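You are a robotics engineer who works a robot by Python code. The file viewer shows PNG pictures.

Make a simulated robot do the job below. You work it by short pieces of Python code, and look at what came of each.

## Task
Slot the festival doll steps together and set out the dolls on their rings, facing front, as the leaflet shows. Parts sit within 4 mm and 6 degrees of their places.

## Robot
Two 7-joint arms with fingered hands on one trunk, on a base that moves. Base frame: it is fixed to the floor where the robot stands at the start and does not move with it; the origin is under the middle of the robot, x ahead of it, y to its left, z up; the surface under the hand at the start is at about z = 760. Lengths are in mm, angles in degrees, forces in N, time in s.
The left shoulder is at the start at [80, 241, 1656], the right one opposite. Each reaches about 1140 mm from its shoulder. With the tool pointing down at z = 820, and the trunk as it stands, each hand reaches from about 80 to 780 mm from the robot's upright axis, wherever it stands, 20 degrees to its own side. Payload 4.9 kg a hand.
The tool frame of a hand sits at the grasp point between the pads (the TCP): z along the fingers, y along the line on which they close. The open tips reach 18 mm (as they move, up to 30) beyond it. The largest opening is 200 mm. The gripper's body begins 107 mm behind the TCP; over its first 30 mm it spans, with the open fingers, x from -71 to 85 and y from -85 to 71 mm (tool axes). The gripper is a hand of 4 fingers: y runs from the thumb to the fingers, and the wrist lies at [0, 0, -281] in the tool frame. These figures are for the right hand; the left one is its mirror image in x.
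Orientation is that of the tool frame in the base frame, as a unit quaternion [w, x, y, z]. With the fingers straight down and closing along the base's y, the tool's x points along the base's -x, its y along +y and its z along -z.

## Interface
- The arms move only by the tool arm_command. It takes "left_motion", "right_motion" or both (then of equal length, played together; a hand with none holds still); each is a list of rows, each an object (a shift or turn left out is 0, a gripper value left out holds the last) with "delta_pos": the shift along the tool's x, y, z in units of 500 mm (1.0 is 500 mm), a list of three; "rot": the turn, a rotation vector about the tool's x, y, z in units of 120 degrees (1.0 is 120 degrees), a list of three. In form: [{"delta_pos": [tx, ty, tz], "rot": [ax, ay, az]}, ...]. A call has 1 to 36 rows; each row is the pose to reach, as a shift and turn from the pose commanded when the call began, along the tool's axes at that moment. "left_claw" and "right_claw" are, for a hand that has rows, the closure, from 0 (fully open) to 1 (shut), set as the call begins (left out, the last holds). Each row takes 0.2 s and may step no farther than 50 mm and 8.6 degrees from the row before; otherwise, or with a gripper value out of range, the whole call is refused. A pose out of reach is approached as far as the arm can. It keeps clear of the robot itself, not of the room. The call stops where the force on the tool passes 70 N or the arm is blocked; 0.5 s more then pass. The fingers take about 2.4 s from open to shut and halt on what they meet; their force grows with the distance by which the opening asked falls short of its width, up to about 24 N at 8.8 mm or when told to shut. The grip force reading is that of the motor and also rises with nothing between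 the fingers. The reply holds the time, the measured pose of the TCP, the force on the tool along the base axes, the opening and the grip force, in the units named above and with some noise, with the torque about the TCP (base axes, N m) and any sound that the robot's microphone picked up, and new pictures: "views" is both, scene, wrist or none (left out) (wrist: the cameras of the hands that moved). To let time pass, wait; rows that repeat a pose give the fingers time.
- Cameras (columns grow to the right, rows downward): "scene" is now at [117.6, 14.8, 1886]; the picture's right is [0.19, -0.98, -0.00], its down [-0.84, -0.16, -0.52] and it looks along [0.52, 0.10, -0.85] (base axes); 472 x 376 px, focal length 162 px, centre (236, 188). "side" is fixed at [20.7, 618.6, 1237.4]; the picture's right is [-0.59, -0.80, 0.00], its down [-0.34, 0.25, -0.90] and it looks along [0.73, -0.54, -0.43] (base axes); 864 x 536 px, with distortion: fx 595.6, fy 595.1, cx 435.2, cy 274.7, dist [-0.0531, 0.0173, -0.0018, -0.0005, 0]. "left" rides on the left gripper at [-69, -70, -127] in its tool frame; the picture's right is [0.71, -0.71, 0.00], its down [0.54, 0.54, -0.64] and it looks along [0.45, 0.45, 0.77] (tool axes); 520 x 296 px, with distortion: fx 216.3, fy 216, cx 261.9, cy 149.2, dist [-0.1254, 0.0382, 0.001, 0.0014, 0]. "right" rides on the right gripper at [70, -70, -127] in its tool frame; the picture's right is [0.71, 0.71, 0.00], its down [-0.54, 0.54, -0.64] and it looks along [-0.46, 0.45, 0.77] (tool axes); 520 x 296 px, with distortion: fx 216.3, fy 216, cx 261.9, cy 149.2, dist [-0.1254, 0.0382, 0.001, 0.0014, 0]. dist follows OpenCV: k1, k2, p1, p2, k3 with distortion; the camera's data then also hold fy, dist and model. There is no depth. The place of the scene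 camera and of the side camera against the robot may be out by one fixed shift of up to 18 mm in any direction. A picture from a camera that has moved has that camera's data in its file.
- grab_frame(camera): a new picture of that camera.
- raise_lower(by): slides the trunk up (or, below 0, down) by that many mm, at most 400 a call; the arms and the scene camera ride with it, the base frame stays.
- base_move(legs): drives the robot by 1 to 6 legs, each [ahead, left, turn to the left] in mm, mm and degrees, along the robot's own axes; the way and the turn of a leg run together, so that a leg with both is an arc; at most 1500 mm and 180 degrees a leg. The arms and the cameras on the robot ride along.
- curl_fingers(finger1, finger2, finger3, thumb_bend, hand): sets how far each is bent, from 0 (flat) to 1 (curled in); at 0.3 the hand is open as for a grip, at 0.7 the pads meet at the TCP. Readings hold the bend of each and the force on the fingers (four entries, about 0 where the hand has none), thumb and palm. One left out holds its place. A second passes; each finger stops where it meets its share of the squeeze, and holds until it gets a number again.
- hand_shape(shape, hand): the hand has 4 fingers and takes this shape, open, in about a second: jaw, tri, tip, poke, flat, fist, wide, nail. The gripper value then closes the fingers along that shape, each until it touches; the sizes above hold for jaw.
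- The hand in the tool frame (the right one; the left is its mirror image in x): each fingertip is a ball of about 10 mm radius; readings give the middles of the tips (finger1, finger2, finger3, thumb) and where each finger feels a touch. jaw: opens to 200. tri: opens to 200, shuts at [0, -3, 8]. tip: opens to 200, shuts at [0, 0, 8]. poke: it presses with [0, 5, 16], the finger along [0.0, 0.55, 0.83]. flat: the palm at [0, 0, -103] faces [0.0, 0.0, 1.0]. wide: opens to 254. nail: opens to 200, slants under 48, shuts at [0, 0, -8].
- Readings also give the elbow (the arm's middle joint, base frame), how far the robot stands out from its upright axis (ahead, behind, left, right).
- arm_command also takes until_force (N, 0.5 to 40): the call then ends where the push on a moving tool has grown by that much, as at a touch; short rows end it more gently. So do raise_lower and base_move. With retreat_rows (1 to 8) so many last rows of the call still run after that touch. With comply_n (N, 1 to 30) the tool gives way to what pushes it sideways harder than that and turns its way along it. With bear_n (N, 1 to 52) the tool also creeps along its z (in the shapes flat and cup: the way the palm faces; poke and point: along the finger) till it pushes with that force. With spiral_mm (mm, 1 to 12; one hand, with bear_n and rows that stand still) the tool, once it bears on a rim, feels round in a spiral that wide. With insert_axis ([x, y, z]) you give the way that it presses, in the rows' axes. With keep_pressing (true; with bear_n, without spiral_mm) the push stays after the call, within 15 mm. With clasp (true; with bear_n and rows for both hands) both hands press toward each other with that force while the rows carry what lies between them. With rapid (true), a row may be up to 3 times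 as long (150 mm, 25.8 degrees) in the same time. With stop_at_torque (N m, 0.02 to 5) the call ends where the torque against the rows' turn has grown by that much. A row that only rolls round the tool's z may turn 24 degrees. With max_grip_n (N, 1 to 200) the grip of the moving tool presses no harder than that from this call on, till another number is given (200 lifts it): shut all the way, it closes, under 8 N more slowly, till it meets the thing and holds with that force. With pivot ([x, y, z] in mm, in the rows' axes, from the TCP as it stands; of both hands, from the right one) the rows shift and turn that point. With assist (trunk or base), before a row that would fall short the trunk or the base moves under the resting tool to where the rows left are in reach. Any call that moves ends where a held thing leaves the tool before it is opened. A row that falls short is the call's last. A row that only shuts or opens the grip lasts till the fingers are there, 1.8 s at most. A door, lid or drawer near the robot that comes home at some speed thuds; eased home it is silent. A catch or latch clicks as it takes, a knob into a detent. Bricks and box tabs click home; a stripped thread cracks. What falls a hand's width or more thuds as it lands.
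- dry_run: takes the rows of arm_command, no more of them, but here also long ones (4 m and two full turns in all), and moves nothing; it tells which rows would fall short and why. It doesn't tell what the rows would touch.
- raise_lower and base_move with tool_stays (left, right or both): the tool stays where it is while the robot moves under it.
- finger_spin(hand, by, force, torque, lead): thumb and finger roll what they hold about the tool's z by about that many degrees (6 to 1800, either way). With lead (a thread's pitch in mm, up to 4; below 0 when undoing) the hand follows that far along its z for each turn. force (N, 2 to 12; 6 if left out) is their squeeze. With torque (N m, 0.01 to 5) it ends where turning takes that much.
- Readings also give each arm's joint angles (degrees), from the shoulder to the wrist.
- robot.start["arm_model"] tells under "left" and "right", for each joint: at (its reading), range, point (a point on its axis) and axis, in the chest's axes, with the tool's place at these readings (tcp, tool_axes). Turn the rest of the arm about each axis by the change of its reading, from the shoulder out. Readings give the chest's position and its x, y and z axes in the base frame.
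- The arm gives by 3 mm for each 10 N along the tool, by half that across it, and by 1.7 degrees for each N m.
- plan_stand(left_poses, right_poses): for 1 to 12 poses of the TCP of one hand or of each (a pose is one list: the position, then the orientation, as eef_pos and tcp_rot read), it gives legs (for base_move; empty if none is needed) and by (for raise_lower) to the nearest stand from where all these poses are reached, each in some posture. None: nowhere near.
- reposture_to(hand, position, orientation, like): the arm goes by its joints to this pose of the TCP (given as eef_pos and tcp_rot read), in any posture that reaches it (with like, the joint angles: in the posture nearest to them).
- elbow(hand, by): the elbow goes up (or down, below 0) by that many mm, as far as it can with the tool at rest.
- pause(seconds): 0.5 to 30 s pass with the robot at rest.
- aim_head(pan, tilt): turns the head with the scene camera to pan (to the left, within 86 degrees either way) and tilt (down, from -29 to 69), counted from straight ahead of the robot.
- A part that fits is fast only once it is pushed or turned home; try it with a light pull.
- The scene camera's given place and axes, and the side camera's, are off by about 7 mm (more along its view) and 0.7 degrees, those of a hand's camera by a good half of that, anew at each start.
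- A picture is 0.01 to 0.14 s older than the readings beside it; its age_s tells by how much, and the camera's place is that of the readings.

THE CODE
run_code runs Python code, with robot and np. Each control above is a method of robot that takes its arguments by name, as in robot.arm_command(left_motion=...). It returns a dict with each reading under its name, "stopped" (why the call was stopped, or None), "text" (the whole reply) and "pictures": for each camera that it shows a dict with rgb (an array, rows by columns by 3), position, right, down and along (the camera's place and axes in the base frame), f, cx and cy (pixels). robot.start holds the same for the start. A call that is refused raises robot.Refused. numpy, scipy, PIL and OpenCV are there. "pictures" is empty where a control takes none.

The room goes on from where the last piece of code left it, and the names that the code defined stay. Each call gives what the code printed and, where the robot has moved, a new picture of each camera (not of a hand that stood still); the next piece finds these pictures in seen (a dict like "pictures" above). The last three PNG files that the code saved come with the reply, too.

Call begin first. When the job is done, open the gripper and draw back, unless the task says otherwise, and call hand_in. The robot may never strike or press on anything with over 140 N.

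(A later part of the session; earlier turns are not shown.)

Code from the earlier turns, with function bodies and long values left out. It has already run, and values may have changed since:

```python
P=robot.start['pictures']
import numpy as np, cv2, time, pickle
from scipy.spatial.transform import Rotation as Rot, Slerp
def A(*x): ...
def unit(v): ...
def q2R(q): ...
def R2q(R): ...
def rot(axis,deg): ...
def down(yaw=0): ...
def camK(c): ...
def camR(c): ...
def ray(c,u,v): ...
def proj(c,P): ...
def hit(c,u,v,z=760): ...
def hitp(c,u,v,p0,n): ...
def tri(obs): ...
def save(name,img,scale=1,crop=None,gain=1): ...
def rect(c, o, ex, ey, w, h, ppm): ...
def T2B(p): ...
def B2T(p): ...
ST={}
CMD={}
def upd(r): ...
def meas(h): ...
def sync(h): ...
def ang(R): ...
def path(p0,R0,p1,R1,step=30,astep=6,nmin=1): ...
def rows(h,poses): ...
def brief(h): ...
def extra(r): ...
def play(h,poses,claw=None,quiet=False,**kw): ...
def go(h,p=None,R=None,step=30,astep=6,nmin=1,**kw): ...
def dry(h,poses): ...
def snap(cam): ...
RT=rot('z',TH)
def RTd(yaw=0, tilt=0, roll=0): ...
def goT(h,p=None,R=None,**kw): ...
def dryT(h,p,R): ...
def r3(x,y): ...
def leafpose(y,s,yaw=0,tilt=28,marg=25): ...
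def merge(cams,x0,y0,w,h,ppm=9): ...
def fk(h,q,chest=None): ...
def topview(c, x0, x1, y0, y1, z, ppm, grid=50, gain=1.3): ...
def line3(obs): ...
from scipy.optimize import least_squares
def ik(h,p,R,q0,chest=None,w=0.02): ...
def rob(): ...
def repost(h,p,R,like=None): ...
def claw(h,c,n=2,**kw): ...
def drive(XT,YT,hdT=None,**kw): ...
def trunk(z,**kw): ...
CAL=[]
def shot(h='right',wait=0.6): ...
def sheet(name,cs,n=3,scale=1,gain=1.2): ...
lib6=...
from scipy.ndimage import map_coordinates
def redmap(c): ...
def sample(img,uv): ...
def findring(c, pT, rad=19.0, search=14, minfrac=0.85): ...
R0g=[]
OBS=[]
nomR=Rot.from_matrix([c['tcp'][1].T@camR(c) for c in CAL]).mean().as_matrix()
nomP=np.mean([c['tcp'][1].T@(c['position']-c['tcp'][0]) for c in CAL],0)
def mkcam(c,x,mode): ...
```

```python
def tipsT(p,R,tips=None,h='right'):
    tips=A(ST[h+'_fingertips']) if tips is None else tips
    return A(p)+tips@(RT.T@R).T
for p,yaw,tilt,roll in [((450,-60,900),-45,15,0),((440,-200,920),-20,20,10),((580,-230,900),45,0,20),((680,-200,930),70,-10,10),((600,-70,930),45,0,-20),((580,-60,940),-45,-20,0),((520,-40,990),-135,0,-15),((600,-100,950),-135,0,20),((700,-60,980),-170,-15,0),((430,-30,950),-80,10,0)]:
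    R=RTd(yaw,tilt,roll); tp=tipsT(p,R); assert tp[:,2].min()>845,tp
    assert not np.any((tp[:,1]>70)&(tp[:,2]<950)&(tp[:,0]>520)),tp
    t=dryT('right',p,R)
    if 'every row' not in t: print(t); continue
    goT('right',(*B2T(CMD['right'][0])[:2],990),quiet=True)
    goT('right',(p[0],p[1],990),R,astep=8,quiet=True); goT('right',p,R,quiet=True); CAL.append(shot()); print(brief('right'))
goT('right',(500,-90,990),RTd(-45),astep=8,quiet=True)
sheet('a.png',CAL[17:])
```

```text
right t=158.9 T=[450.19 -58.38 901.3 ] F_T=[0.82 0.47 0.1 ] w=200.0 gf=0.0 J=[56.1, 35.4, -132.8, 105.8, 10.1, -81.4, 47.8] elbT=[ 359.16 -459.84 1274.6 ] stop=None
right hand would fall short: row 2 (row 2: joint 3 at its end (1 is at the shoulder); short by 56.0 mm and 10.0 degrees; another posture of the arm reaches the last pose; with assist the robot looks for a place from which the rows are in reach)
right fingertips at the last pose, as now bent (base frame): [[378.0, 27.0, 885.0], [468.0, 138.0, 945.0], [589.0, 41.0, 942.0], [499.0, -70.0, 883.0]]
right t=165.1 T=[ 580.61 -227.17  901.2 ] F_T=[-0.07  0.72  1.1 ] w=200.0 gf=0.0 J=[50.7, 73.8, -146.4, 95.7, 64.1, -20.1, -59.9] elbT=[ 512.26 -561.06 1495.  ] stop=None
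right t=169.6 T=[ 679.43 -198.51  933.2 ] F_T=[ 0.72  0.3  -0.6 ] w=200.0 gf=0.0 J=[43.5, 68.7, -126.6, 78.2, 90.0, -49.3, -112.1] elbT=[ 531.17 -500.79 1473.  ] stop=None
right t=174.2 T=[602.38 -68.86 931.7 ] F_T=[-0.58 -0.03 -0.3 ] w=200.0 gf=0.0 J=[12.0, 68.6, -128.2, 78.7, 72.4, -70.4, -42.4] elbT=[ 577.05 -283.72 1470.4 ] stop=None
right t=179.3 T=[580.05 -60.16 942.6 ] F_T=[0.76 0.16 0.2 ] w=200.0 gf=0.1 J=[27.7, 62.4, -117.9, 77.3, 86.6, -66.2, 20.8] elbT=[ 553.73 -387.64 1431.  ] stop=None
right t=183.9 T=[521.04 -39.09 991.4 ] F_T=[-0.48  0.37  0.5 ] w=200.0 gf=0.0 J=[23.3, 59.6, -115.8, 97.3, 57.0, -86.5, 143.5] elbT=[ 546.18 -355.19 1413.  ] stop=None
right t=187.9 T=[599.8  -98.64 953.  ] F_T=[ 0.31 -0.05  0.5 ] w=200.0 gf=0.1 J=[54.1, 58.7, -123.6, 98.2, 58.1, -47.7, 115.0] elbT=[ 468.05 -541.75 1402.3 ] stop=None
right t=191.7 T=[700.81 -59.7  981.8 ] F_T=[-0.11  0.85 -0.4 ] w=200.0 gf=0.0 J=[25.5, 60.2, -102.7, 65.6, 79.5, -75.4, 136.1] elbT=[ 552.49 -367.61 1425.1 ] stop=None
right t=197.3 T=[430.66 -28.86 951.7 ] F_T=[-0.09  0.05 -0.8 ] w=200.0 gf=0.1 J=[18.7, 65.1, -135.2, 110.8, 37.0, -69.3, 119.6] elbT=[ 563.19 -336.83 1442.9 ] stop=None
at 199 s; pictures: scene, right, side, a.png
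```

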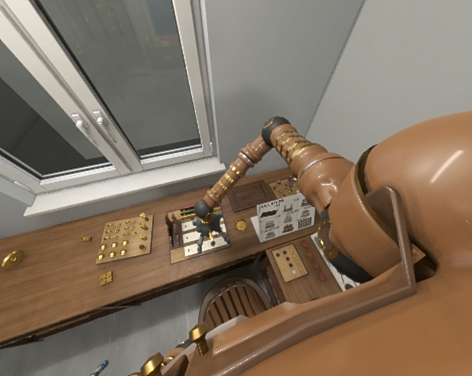

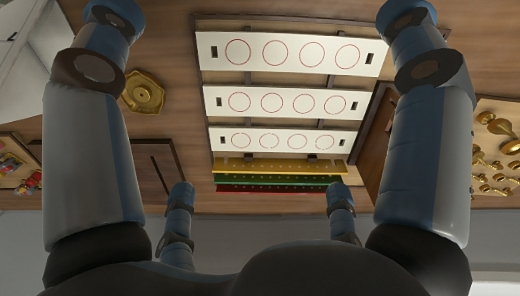

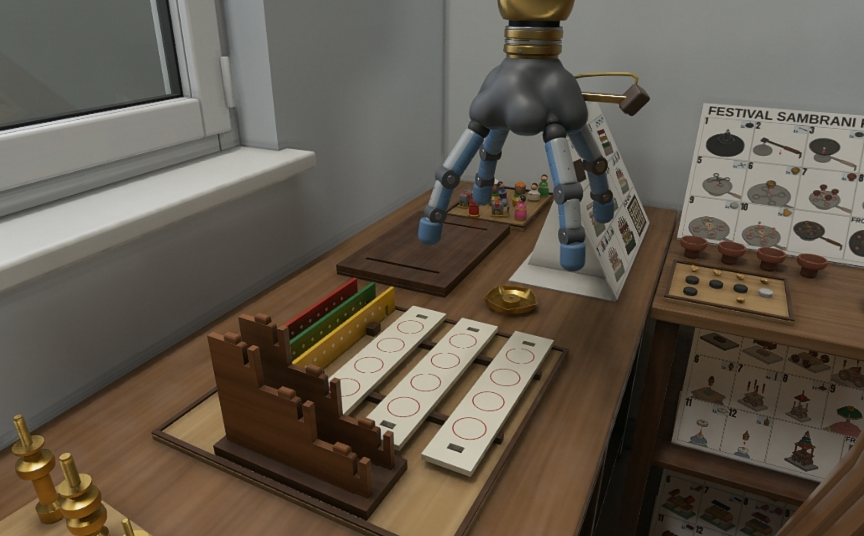

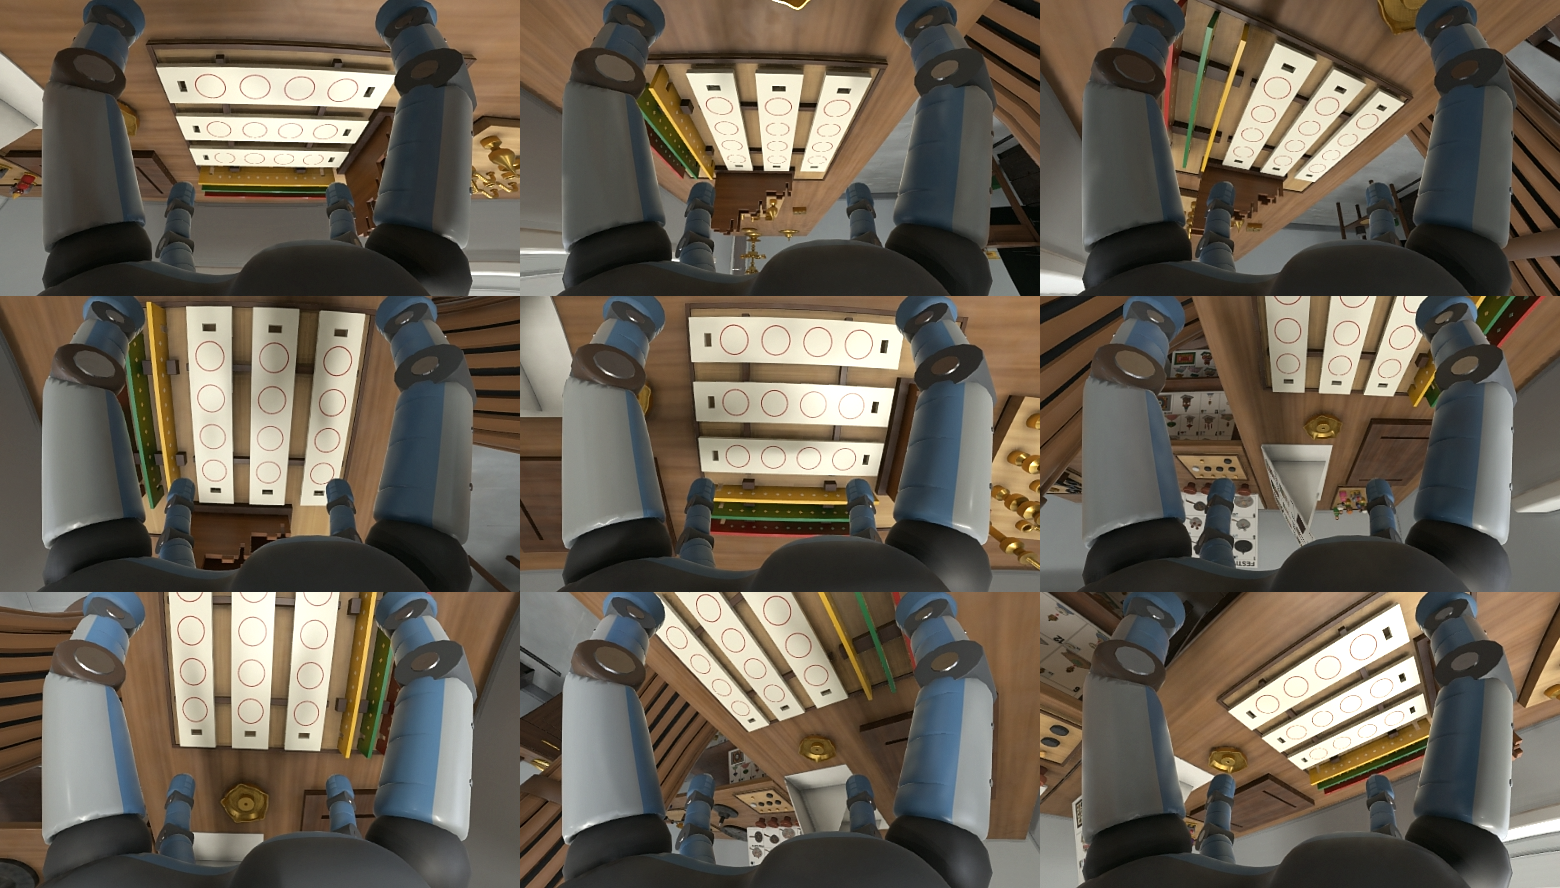

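```python
R1g=sol_tcp.x[6:].reshape(-1,3).copy(); R1g[:,2]=790
x0=A(1.1,3,-1,-0.85,0.1,0.1)
OBS=[]
for i,c in enumerate(CAL):
    n=0; cc=mkcam(c,x0,'cam')
    for j,g in enumerate(R1g):
        f=findring(cc,g,search=12)
        if f is not None and f[2]<0.6: OBS.append((i,j,proj(cc,T2B(f[0])),f[1])); n+=1
    print(i,n,end='; ')
print()
for mode in('cam','tcp'):
  for nx in (6,9):
    def f(v):
        cs=[mkcam(c,v[:nx],mode) for c in CAL]; Pp=v[nx:].reshape(-1,3)@RT.T
        return np.r_[np.concatenate([proj(cs[i],Pp[j])-uv for i,j,uv,_ in OBS]),v[:3]*0.02]
    s=least_squares(f,np.r_[np.zeros(nx),np.ravel(R1g)],loss='soft_l1',f_scale=0.5)
    print(mode,nx,s.x[:nx],'rms',s.fun.std()); 
    if nx==6:
        print(s.x[nx:].reshape(-1,3)); globals()['sol_'+mode]=s
        rs=s.fun[:-3].reshape(-1,2); ii=np.array([o_[0] for o_ in OBS])
        print([(i,np.round(rs[ii==i].mean(0),1).tolist()) for i in range(len(CAL)) if (ii==i).any()])
```

```text
0 8; 1 9; 2 8; 3 10; 4 11; 5 9; 6 8; 7 7; 8 7; 9 7; 10 8; 11 8; 12 9; 13 8; 14 7; 15 7; 16 7; 17 4; 18 2; 19 3; 20 12; 21 12; 22 6; 23 9; 24 8; 25 4; 
cam 6 [ 0.95  0.75 -3.01 -1.14  0.34 -0.44] rms 0.42072324114649007
[[ 674.13   40.85  786.42]
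 [ 673.11  -15.1   785.4 ]
 [ 671.71  -71.58  785.63]
 [ 670.42 -128.07  785.39]
 [ 589.01   43.75  785.62]
 [ 587.8   -12.55  785.17]
 [ 586.26  -69.12  785.15]
 [ 584.72 -125.63  785.46]
 [ 503.4    46.16  785.54]
 [ 501.92  -10.29  785.46]
 [ 500.5   -66.91  785.51]
 [ 499.08 -123.43  785.66]]
[(0, [0.3, 0.4]), (1, [0.0, -0.8]), (2, [0.2, 0.3]), (3, [0.0, -0.4]), (4, [0.0, -0.1]), (5, [-0.2, -0.1]), (6, [-0.0, -0.1]), (7, [0.0, 0.2]), (8, [-0.5, 1.2]), (9, [0.2, 0.3]), (10, [0.4, -0.6]), (11, [-0.3, 0.3]), (12, [0.2, -0.5]), (13, [-0.2, -0.4]), (14, [0.7, 0.5]), (15, [-0.3, 0.2]), (16, [-0.4, 0.4]), (17, [-0.0, 0.1]), (18, [-0.6, 0.0]), (19, [0.1, -0.5]), (20, [-0.4, 0.2]), (21, [0.0, -0.3]), (22, [0.3, -0.6]), (23, [0.4, 0.1]), (24, [-0.3, 1.1]), (25, [0.3, -0.1])]
cam 9 [ 0.86  0.32 -2.29 -0.46  0.26 -0.46 -0.01 -0.4  -2.9 ] rms 0.41926644052370515
tcp 6 [ 0.86  1.61 -2.38 -1.1   0.31 -0.27] rms 0.41936054535793316
[[ 673.4    40.48  788.23]
 [ 672.05  -15.28  787.92]
 [ 670.57  -71.17  787.62]
 [ 668.99 -127.33  787.88]
 [ 589.14   43.57  787.78]
 [ 587.61  -12.63  787.77]
 [ 585.95  -68.61  787.55]
 [ 584.22 -124.54  787.89]
 [ 503.88   45.96  787.56]
 [ 502.38  -10.17  787.41]
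 [ 500.75  -66.23  787.33]
 [ 499.13 -122.23  787.61]]
[(0, [0.3, 0.4]), (1, [0.2, 0.3]), (2, [-0.1, -0.7]), (3, [-0.4, 0.3]), (4, [-0.5, -0.2]), (5, [0.3, -0.4]), (6, [0.6, 0.1]), (7, [-0.3, 0.1]), (8, [0.1, 0.5]), (9, [0.1, 0.3]), (10, [0.9, 0.1]), (11, [0.0, 0.4]), (12, [0.6, -0.1]), (13, [-0.3, -0.3]), (14, [-0.1, -0.4]), (15, [-1.0, -0.5]), (16, [-0.9, -0.3]), (17, [-0.4, 0.4]), (18, [-0.3, -0.2]), (19, [-0.5, -0.7]), (20, [0.6, 0.1]), (21, [0.3, 0.0]), (22, [-0.2, 0.3]), (23, [-0.1, 0.1]), (24, [-0.6, -0.1]), (25, [0.3, -0.1])]
tcp 9 [ 0.59  1.24 -1.64 -0.73 -0.14 -0.34 -0.14 -2.   -1.71] rms 0.412416462118469
at 199 s; pictures: none, as the robot has not moved
```

```python
lib7=r'''
def mkcam(c,x,mode='avg',h='right'):
    d=dict(c); nP,nR=NOM[h]
    p1,R1=c.get('rawp',c['position']),c.get('rawR',camR(c))
    d['rawp'],d['rawR']=p1,R1
    p2=c['tcp'][0]+c['tcp'][1]@nP; R2=c['tcp'][1]@nR
    if mode=='cam': p,Rc=p1,R1
    elif mode=='tcp': p,Rc=p2,R2
    else: p=(p1+p2)/2; Rc=R1@Rot.from_rotvec(Rot.from_matrix(R1.T@R2).as_rotvec()/2).as_matrix()
    d['position']=p+Rc@x[:3]; Rn=Rc@Rot.from_rotvec(np.radians(x[3:6])).as_matrix()
    d['right'],d['down'],d['along']=Rn.T
    Rt=Rc@nR.T; d['tool']=(p-Rt@nP,Rt)
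    return d
def canvas(c,scale=3,gain=1.3,crop=None):
    im=np.clip(c['rgb']*float(gain),0,255).astype(np.uint8)
    x0,y0=0,0
    if crop is not None: x0,y0,x1,y1=crop; im=im[y0:y1,x0:x1]
    im=cv2.resize(im,None,fx=scale,fy=scale,interpolation=cv2.INTER_CUBIC)
    return dict(im=im,c=c,s=scale,o=A(x0,y0))
def dline(cv,P,col=(0,255,0),closed=False,T=True,sub=6):
    P=A(P); P=P@RT.T if T else P
    if closed: P=np.vstack([P,P[:1]])
    if sub>1 and len(P)<30: P=np.vstack([np.linspace(P[i],P[i+1],sub) for i in range(len(P)-1)])
    uv=(proj(cv['c'],P)-cv['o']+0.5)*cv['s']-0.5
    if np.isfinite(uv).all() and abs(uv).max()<1e5: cv2.polylines(cv['im'],[np.round(uv*16).astype(np.int32)],False,col,1,cv2.LINE_AA,4)
def dball(cv,p,r,col=(0,255,0),T=True):
    p=T2B(p) if T else A(p); d=p-cv['c']['position']; D=np.linalg.norm(d); d=d/D
    a=unit(np.cross(d,[0.1,0.2,1])); b=np.cross(d,a); th=np.linspace(0,2*np.pi,48)
    dline(cv,p-d*r*r/D+r*np.sqrt(1-r*r/D/D)*(np.outer(np.cos(th),a)+np.outer(np.sin(th),b)),col,T=False)
def dcirc(cv,p,r,col=(0,255,0)):
    th=np.linspace(0,2*np.pi,48); dline(cv,A(p)+r*np.c_[np.cos(th),np.sin(th),0*th],col)
'''
open('lib7.py','w').write(lib7); exec(lib7)
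nomR=Rot.from_matrix([c['tcp'][1].T@camR(c) for c in CAL]).mean().as_matrix()
nomP=np.mean([c['tcp'][1].T@(c['position']-c['tcp'][0]) for c in CAL],0); print(nomP,nomR*100)
NOM={'right':(nomP,nomR)}
nx=6
def f(v):
    cs=[mkcam(c,v[:nx],'avg') for c in CAL]; Pp=v[nx:].reshape(-1,3)@RT.T
    return np.r_[np.concatenate([proj(cs[i],Pp[j])-uv for i,j,uv,_ in OBS]),v[:3]*0.02]
s=least_squares(f,np.r_[np.zeros(nx),np.ravel(R1g)],loss='soft_l1',f_scale=0.5)
print(s.x[:nx],'rms',s.fun.std()); print(s.x[nx:].reshape(-1,3))
XC={'right':s.x[:6].copy()}; RINGS=s.x[6:].reshape(-1,3).copy()
tm=np.mean([c['tips'] for c in CAL],0); print(tm)
c=mkcam(CAL[0],XC['right']); c['rgb']=np.mean([k['rgb'] for k in CAL],0).astype(np.uint8)
cv=canvas(c,3,1.5)
for t in tm: dball(cv,c['tool'][0]+c['tool'][1]@t,10,T=False)
save('a.png',cv['im'])
cv=canvas(c,8,1.5,(160,165,360,230))
for t in tm: dball(cv,c['tool'][0]+c['tool'][1]@t,10,T=False)
save('b.png',cv['im'])
```

```text
[  69.35  -69.78 -126.44] [[ 70.74 -54.16 -45.42]
 [ 70.68  54.16  45.51]
 [ -0.05 -64.3   76.59]]
[ 0.79  1.24 -2.7  -1.12  0.37 -0.4 ] rms 0.3157260319930193
[[ 673.73   40.82  787.26]
 [ 672.62  -15.05  786.62]
 [ 671.19  -71.28  786.58]
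 [ 669.79 -127.65  786.56]
 [ 589.03   43.78  786.62]
 [ 587.67  -12.52  786.47]
 [ 586.12  -68.85  786.37]
 [ 584.52 -125.11  786.61]
 [ 503.51   46.12  786.47]
 [ 502.05  -10.22  786.38]
 [ 500.58  -66.61  786.38]
 [ 499.15 -122.9   786.62]]
[[ 110.     -0.2     9.  ]
 [  -0.1   110.4     7.6 ]
 [-108.88   -0.1     7.67]
 [   0.   -110.1     9.  ]]
at 199 s; pictures: a.png, b.png
```

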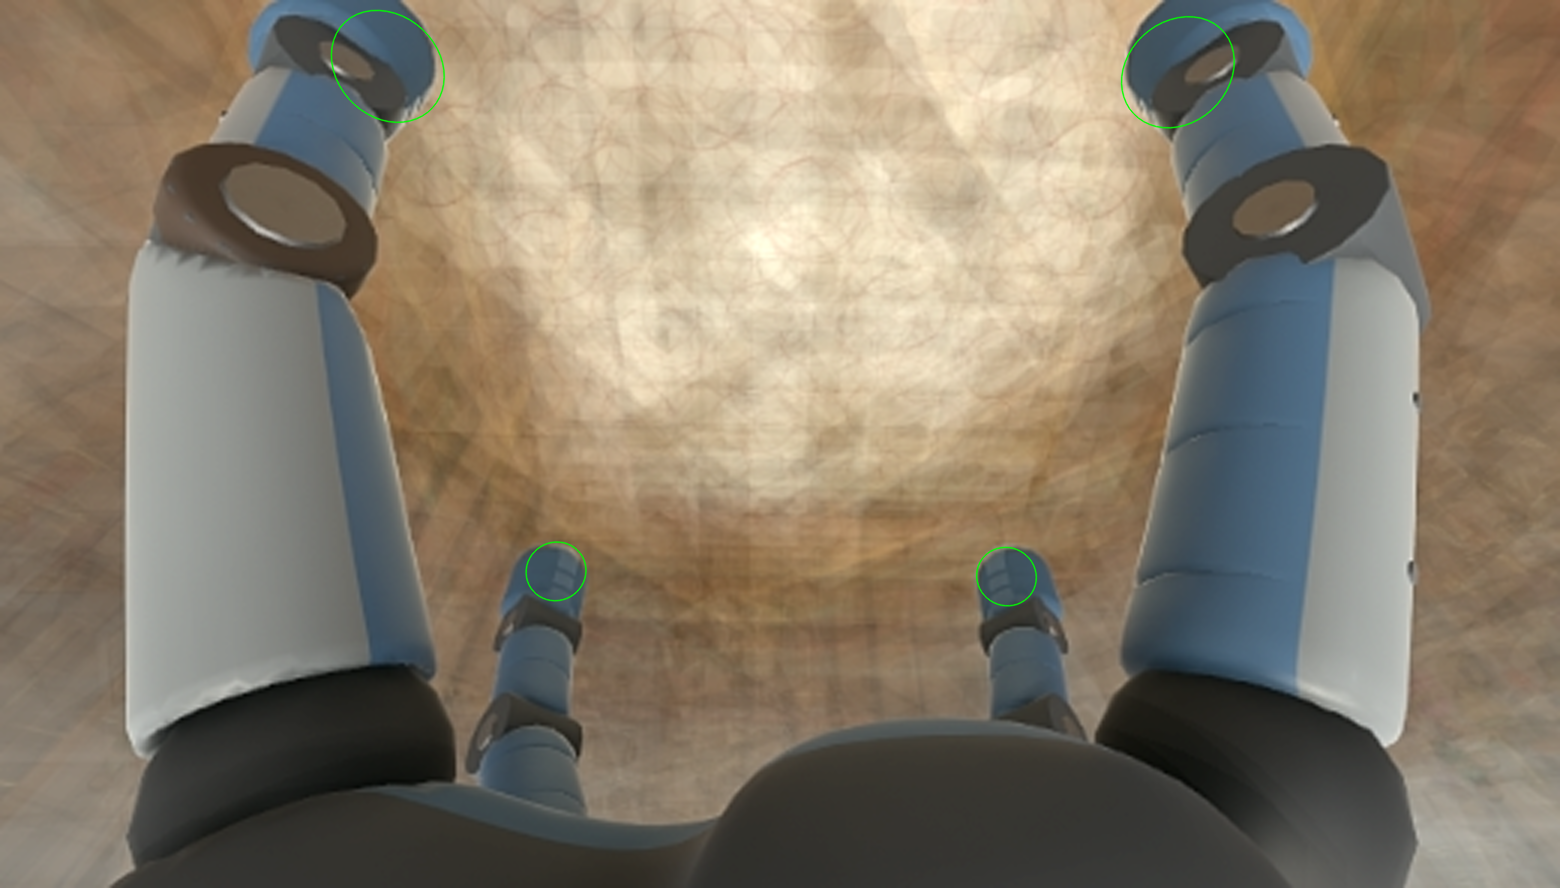

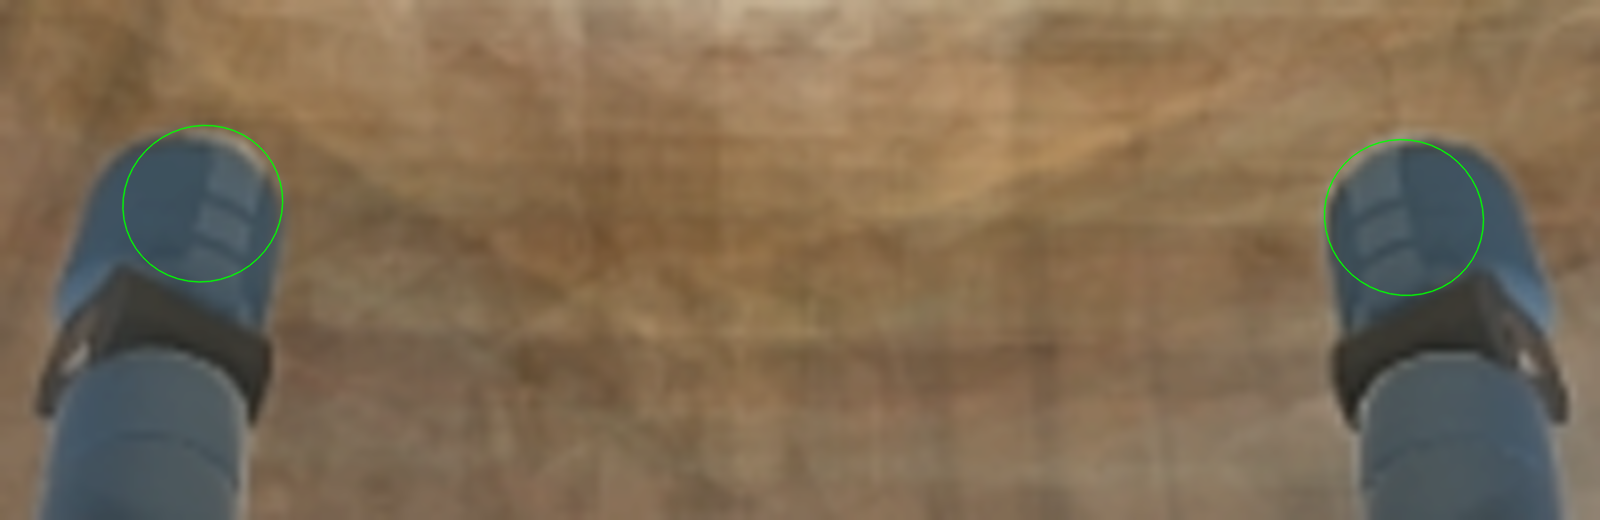

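```python
_shot=shot
def shot(h='right',wait=0.6):
    upd(robot.pause(seconds=wait)); c=snap(h); c['tcp']=meas(h); c['J']=list(ST[h+'_joint angles']); c['tips']=A(ST[h+'_fingertips'])
    return mkcam(c,XC[h],'avg',h) if h in XC else c
CAL=[mkcam(c,XC['right']) for c in CAL]
# side camera: refit its pose from the rings
S=seen['side']; So=[]
for j,g in enumerate(RINGS):
    f_=None
    for dx,dy in [(15,-40),(15,-25)]:
        f_=findring(S,g+A(dx*0.3,dy*0.3,0),search=20,minfrac=0.6)
        if f_ is not None: break
    if f_ is not None: So.append((j,proj(S,T2B(f_[0])))); print(j,f_[0]-g,f_[1:])
SP=[]
for p,yaw,tilt,roll in [((640,-40,960),45,0,20),((640,0,975),45,0,5),((640,60,975),45,0,-10),((600,130,985),-45,-10,0),((540,130,975),-45,0,0)]:
    R=RTd(yaw,tilt,roll); tp=tipsT(p,R); print(tp[:,2].min())
    t=dryT('right',p,R)
    if 'every row' not in t: print(t); continue
    goT('right',(*B2T(CMD['right'][0])[:2],1010),quiet=True)
    goT('right',(p[0],p[1],1010),R,astep=8,quiet=True); goT('right',p,R,quiet=True); SP.append(shot()); print(brief('right'))
sheet('a.png',SP,2,1.5,1.6)
```

```text
1 [  7.04 -16.53   0.  ] (np.float64(18.968829603429125), np.float64(0.259763312583626), np.float64(0.9444444444444444))
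2 [  6.94 -17.44   0.  ] (np.float64(18.988868755760667), np.float64(0.29960104091212963), np.float64(0.7777777777777778))
3 [  6.66 -17.92   0.  ] (np.float64(19.107987355336874), np.float64(0.23785432653810062), np.float64(0.7638888888888888))
4 [  5.48 -15.79   0.  ] (np.float64(19.04024910789073), np.float64(0.17872612588204456), np.float64(1.0))
5 [  5.25 -16.67   0.  ] (np.float64(19.01827592514546), np.float64(0.20965206365566064), np.float64(0.9305555555555556))
6 [  5.25 -17.38   0.  ] (np.float64(19.071314893123702), np.float64(0.2607269840422013), np.float64(0.9027777777777778))
7 [  5.23 -17.92   0.  ] (np.float64(19.06404417706674), np.float64(0.14466355275285533), np.float64(0.7361111111111112))
8 [  3.83 -15.81   0.  ] (np.float64(19.099362679341894), np.float64(0.16656824049048427), np.float64(1.0))
9 [  3.88 -16.64   0.  ] (np.float64(19.036667065580353), np.float64(0.19166010470177555), np.float64(1.0))
10 [  3.78 -17.18   0.  ] (np.float64(18.977332062688095), np.float64(0.23488741466006385), np.float64(1.0))
11 [  3.53 -17.47   0.  ] (np.float64(19.001233889906956), np.float64(0.19349309878213733), np.float64(0.8472222222222222))
924.89147356912
right t=204.5 T=[640.95 -38.29 961.9 ] F_T=[ 0.51  0.52 -0.2 ] w=200.0 gf=0.0 J=[34.6, 71.5, -129.9, 91.2, 69.2, -33.0, -54.0] elbT=[ 566.93 -448.22 1486.8 ] stop=None
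959.2427961950469
right t=208.6 T=[641.16   0.67 977.1 ] F_T=[-0.17  0.32 -0.1 ] w=200.0 gf=0.1 J=[20.9, 74.3, -126.6, 87.1, 72.4, -49.0, -45.6] elbT=[ 592.88 -351.71 1511.3 ] stop=None
953.9474087385357
right t=212.1 T=[641.11  61.06 977.3 ] F_T=[ 0.06  0.54 -0.6 ] w=200.0 gf=0.1 J=[3.0, 73.3, -123.6, 70.6, 82.3, -63.3, -47.7] elbT=[ 580.68 -215.32 1507.8 ] stop=None
963.9474087385357
right t=217.1 T=[600.07 131.92 986.7 ] F_T=[0.1 0.4 0. ] w=200.0 gf=0.0 J=[3.0, 68.5, -114.3, 66.7, 89.1, -61.8, 33.1] elbT=[ 566.38 -213.26 1478.7 ] stop=None
966.0
right t=220.9 T=[540.67 132.25 976.7 ] F_T=[-0.4  0.1 -0.4] w=200.0 gf=0.0 J=[2.0, 71.5, -122.3, 81.9, 73.2, -56.6, 57.5] elbT=[ 570.51 -210.81 1496.6 ] stop=None
at 221 s; pictures: scene, right, side, a.png
```

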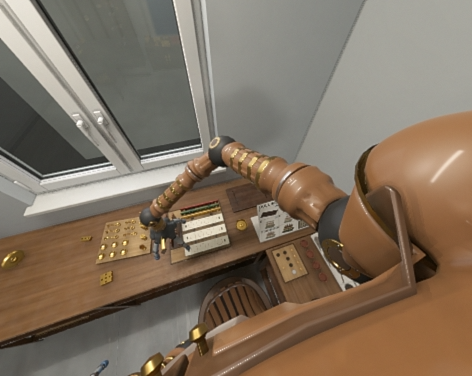

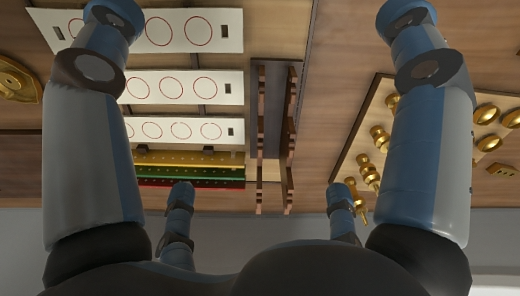

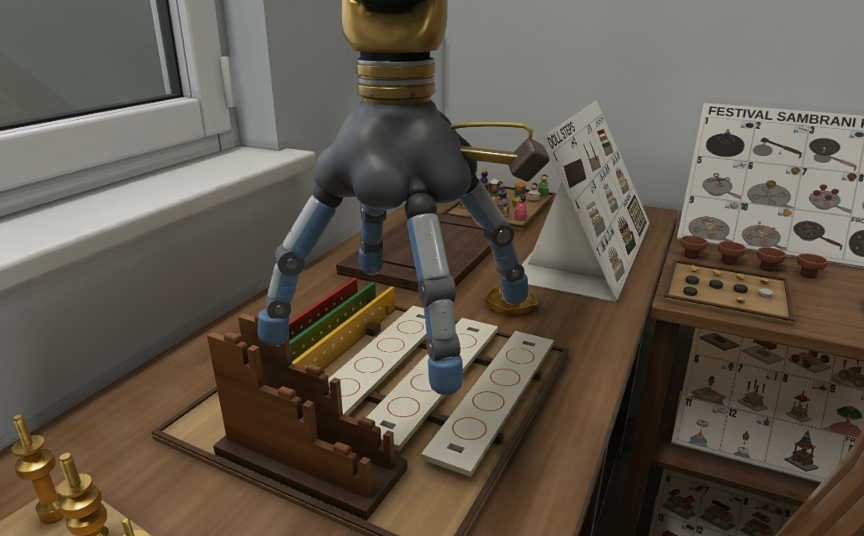

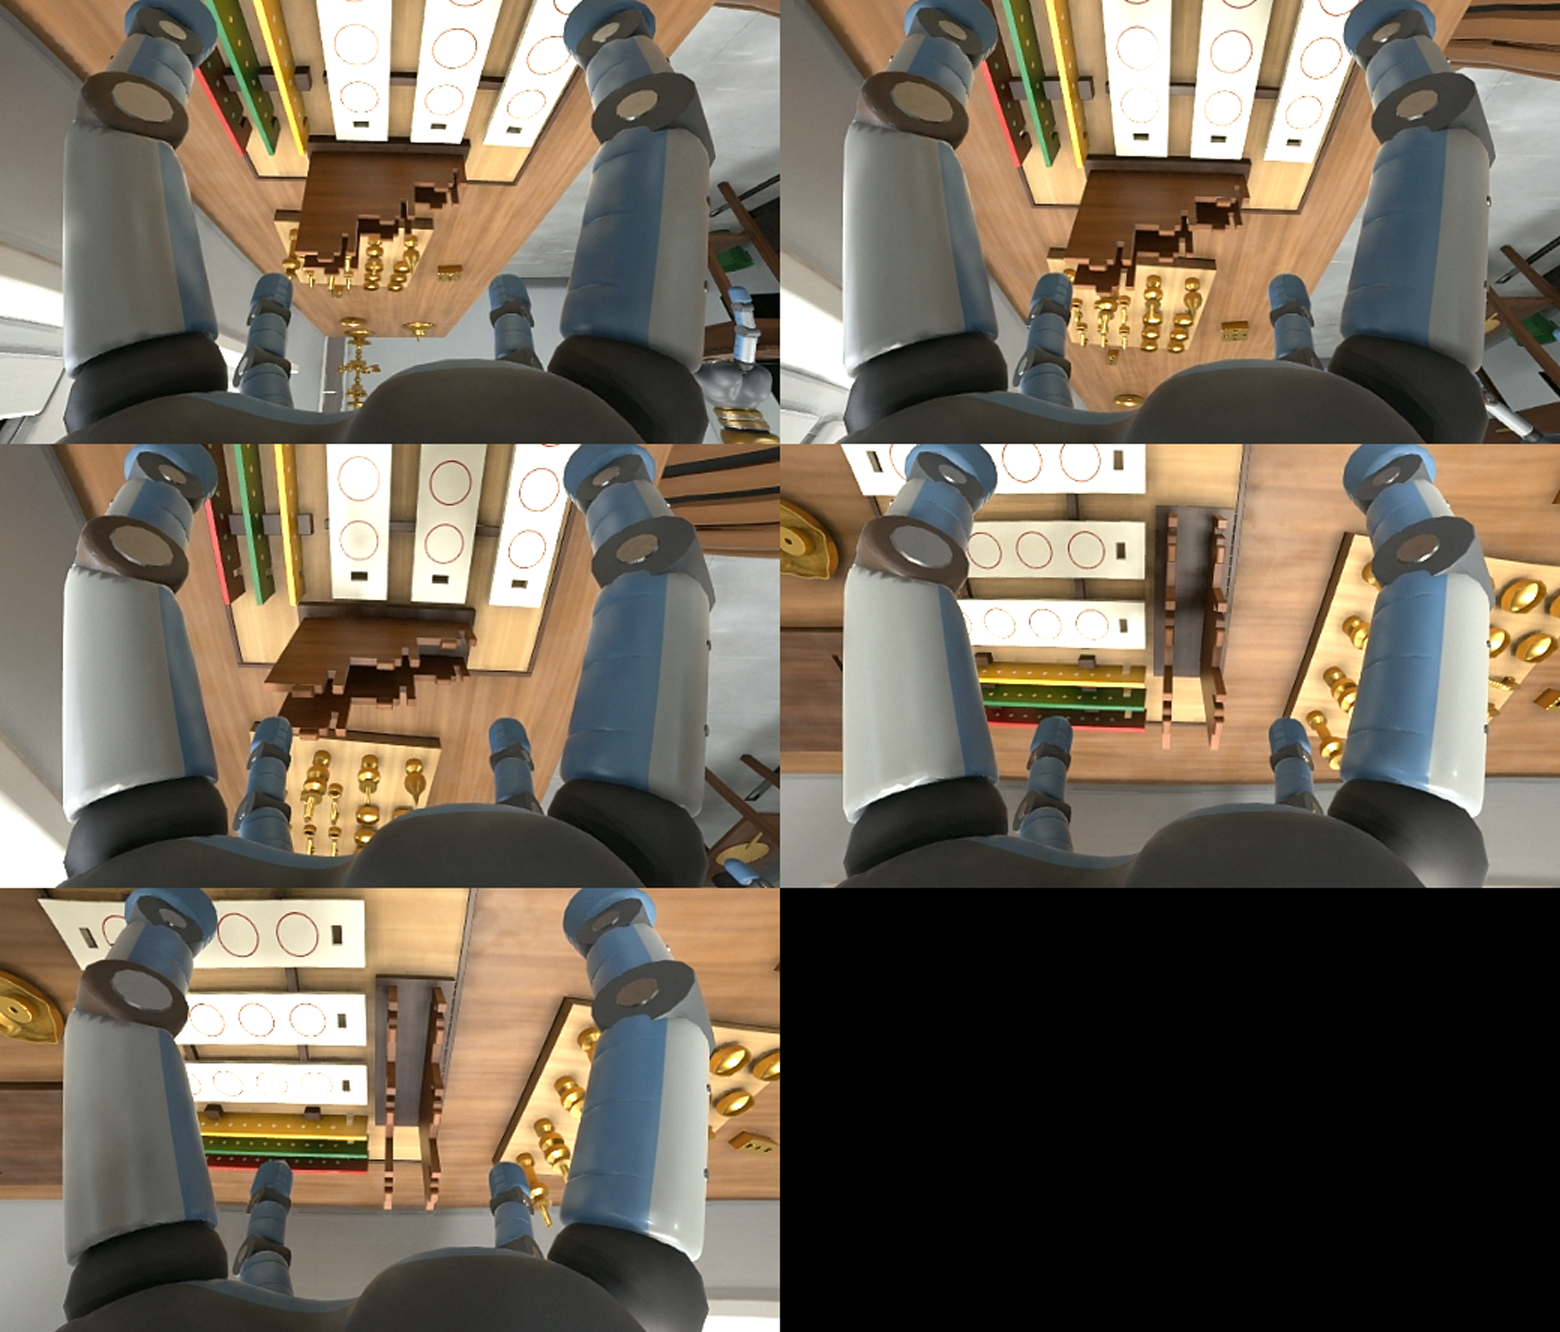

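```python
def adjcam(c,x):
    d=dict(c); Rc=camR(c); d['position']=c['position']+x[:3]; d['right'],d['down'],d['along']=(Rc@Rot.from_rotvec(np.radians(x[3:6])).as_matrix()).T; return d
SO=[(T2B(RINGS[j]),uv) for j,uv in So]
def fitside():
    def f(x):
        c=adjcam(P['side'],x); return np.r_[np.concatenate([proj(c,p)-uv for p,uv in SO])/0.3,x[:3]/12,x[3:]/0.7]
    s=least_squares(f,np.zeros(6),loss='soft_l1'); print(s.x,s.fun[:-6].std()*0.3); return s.x
XS=fitside()
def side(c=None): return adjcam(snap('side') if c is None else c,XS)
S0=side(P['side'])
def planeview(c,o,ex,ey,u0,u1,v0,v1,ppm,grid=10,gain=1.5,lab=2):
    # points o+u*ex+v*ey (table frame); u to the right, v upward
    ex=A(ex); ey=A(ey)
    im=rect(c,T2B(A(o)+u0*ex+v1*ey),T2B(ex),T2B(-ey),u1-u0,v1-v0,ppm)
    im=np.clip(im*float(gain),0,255).astype(np.uint8)
    if grid:
        for v in range(int(np.ceil(v0/grid))*grid,int(v1),grid):
            y=int(round((v1-v)*ppm))
            if (v//grid)%lab==0: cv2.putText(im,str(v),(2,y+4),0,0.4,(0,255,255),1)
            for u in range(int(np.ceil(u0/grid))*grid,int(u1),grid):
                x=int(round((u-u0)*ppm)); cv2.drawMarker(im,(x,y),(0,255,255),0,3,1)
        for u in range(int(np.ceil(u0/grid))*grid,int(u1),grid):
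            if (u//grid)%lab==0: cv2.putText(im,str(u),(int(round((u-u0)*ppm))-12,12),0,0.4,(0,255,255),1)
    return im
save('a.png',SP[4],7,(235,45,325,225),gain=1.6)
save('b.png',S0,5,(190,300,420,530),gain=1.6)
save('c.png',SP[1],8,(180,95,330,205),gain=1.8)
print([B2T(c['position']) for c in SP])
```

```text
[-3.25  8.2  -9.8   0.17  0.14 -0.13] 0.0533455698420752
[array([ 640.33, -176.1 , 1049.89]), array([ 640.64, -110.4 , 1097.11]), array([ 641.51,  -14.37, 1121.89]), array([ 525.42,  132.72, 1132.02]), array([ 441.91,  132.67, 1106.35])]
at 221 s; pictures: a.png, b.png, c.png
```

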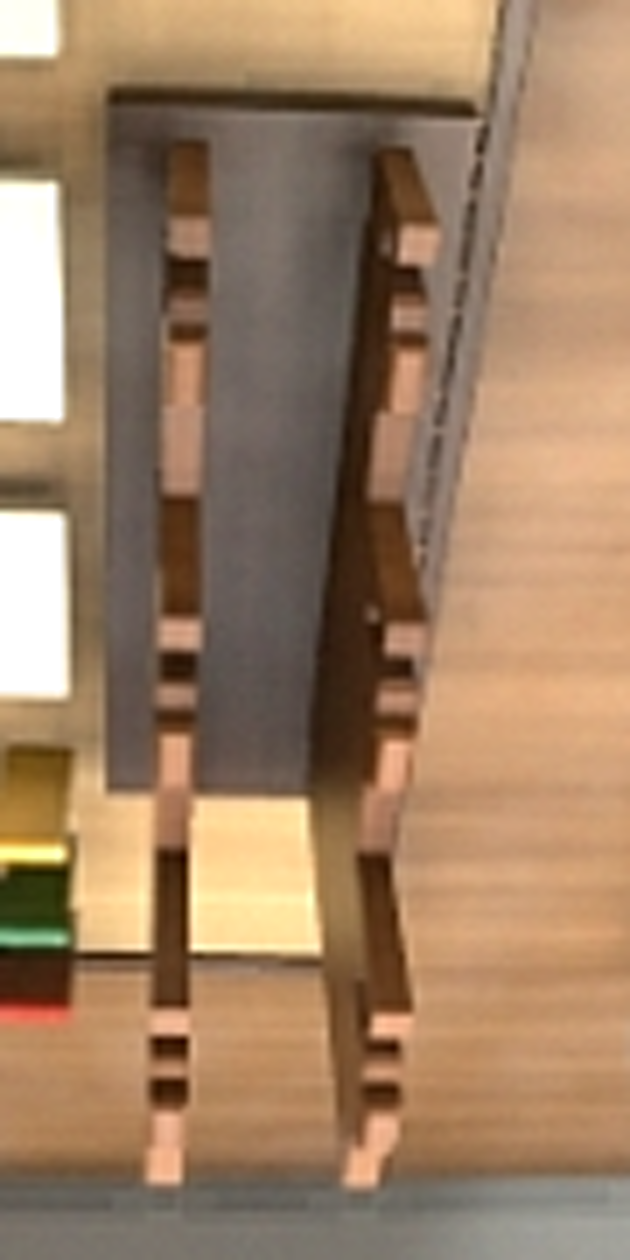

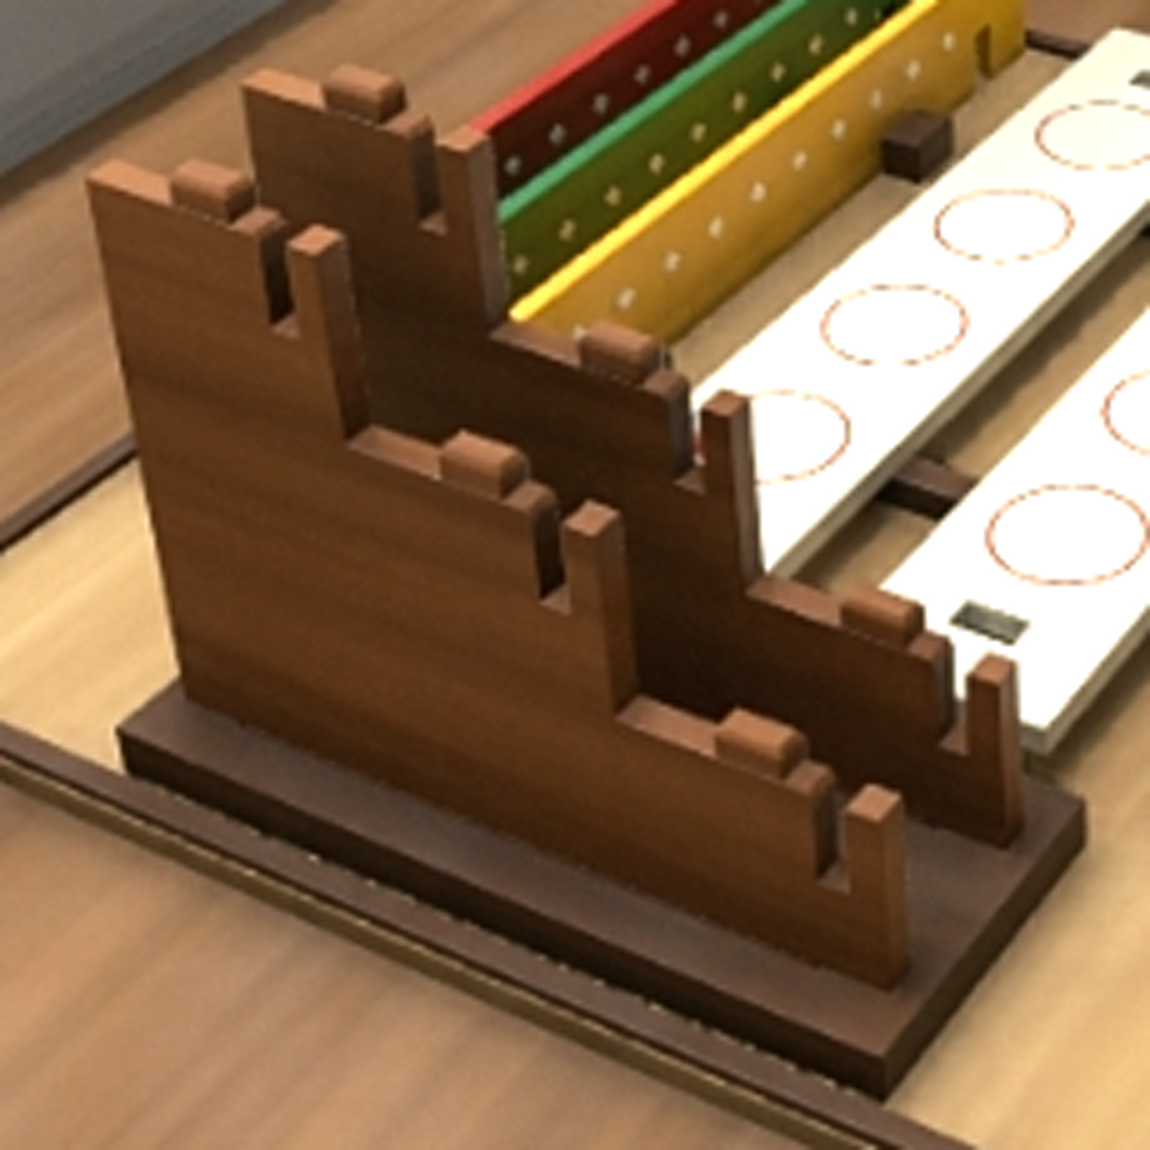

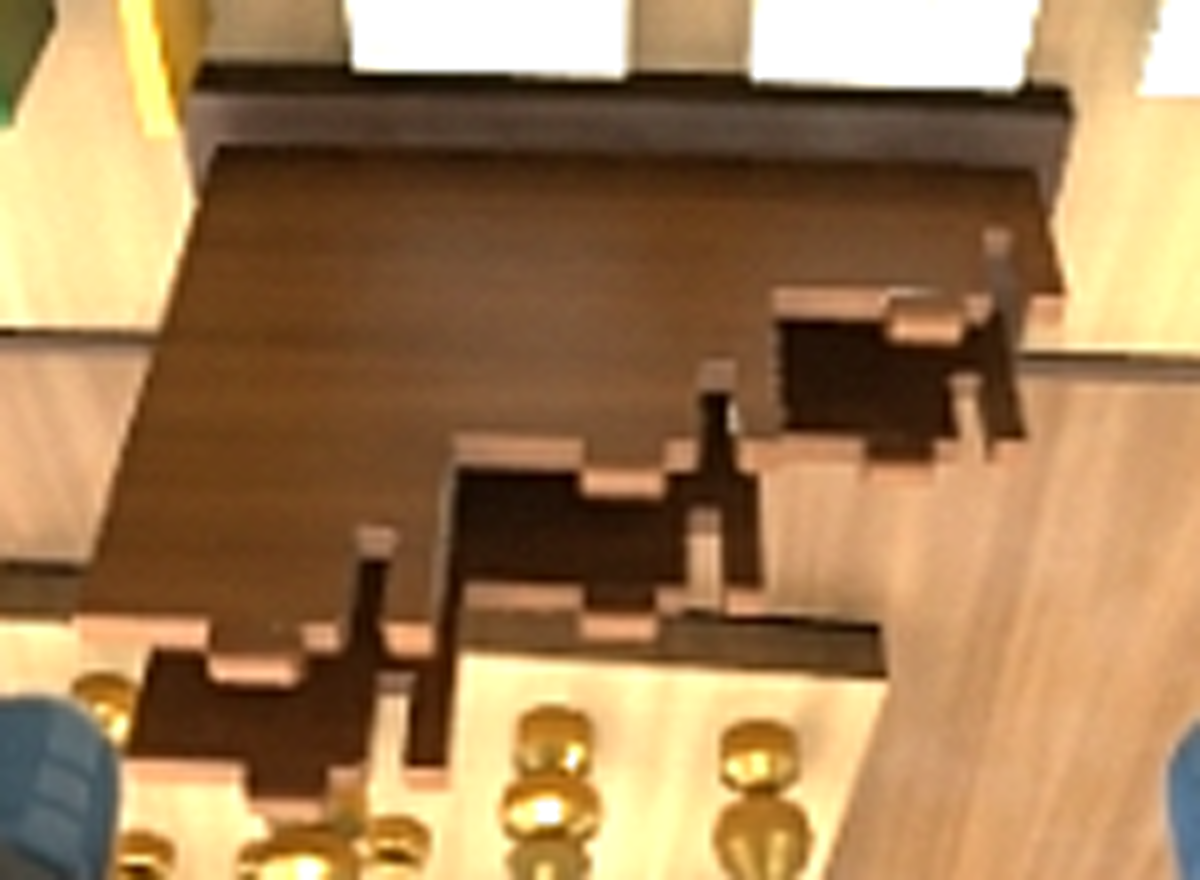

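```python
def px(crop,s): return lambda x,y:(crop[0]+(x+0.5)/s-0.5,crop[1]+(y+0.5)/s-0.5)
pa=px((235,45),7); pb=px((190,300),5); pc=px((180,95),8)
def triT(obs,name=''):
    p,e=tri(obs); print(name,B2T(p),e); return B2T(p)
triT([(SP[4],*pa(380,1188)),(S0,*pb(87,180))],'L top back +Y')
triT([(SP[4],*pa(410,149)),(S0,*pb(890,988))],'L bot front +Y')
triT([(SP[4],*pa(438,225)),(S0,*pb(880,822))],'L post1 +Y')
triT([(SP[4],*pa(398,225)),(S0,*pb(903,797))],'L post1 -Y')
triT([(SP[4],*pa(184,1185)),(S0,*pb(243,87)),(SP[1],*pc(72,645))],'R top back +Y')
triT([(SP[4],*pa(207,143)),(S0,*pb(1005,848))],'R bot front +Y')
triT([(SP[4],*pa(210,216)),(S0,*pb(997,686)),(SP[1],*pc(1060,322))],'R post1 +Y')
triT([(SP[4],*pa(166,216)),(SP[1],*pc(1065,297))],'R post1 -Y')
triT([(SP[4],*pa(168,143)),(SP[1],*pc(1035,170))],'R bot front -Y')
triT([(SP[4],*pa(146,1185)),(SP[1],*pc(76,616))],'R top back -Y')
triT([(SP[4],*pa(480,117)),(S0,*pb(885,1057))],'rack front +Y top')
triT([(SP[4],*pa(107,105)),(S0,*pb(1085,800)),(SP[1],*pc(1073,113))],'rack front -Y top')
```

```text
L top back +Y [739.61 178.36 918.07] [[0.0, -0.6], [-0.4, -0.8]]
L bot front +Y [555.25 181.57 782.07] [[-0.0, -0.2], [-0.2, -0.1]]
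L post1 +Y [554.87 181.82 825.55] [[-0.0, -0.2], [-0.2, -0.1]]
L post1 -Y [554.74 174.02 825.59] [[-0.0, -0.4], [-0.5, -0.2]]
R top back +Y [741.86 132.78 916.02] [[-0.8, -0.5], [-1.8, -0.5], [0.8, 0.1]]
R bot front +Y [554.24 137.67 782.  ] [[-0.1, -0.4], [-0.5, -0.2]]
R post1 +Y [553.99 137.61 824.92] [[-0.2, -0.1], [0.1, 0.1], [-0.2, 0.2]]
R post1 -Y [554.08 129.51 825.49] [[0.0, 0.0], [0.0, -0.0]]
R bot front -Y [554.31 129.17 782.68] [[-0.2, -0.2], [-0.2, 0.1]]
R top back -Y [740.95 125.11 916.39] [[-0.2, -0.6], [-0.4, 0.6]]
rack front +Y top [548.   196.09 780.77] [[-0.0, -0.4], [-0.5, -0.2]]
rack front -Y top [547.05 115.69 779.38] [[-0.4, -0.3], [-0.5, 0.2], [-0.0, 0.2]]
at 221 s; pictures: none, as the robot has not moved
```

```python
KY=-1.4; kx=rot('z',KY)@A(1,0,0); ky=rot('z',KY)@A(0,1,0); kz=A(0,0,1)
save('a.png',planeview(S0,(555,181.7,0),kx,kz,-20,210,760,940,6,gain=1.8))
save('b.png',planeview(SP[0],(554.2,129.4,0),kx,kz,-20,210,760,940,6,gain=1.6))
save('c.png',np.hstack([planeview(SP[2],(0,0,824),(0,-1,0),(1,0,0),-130,200,700,830,4,gain=1.2)]))
```

```text
at 221 s; pictures: a.png, b.png, c.png
```

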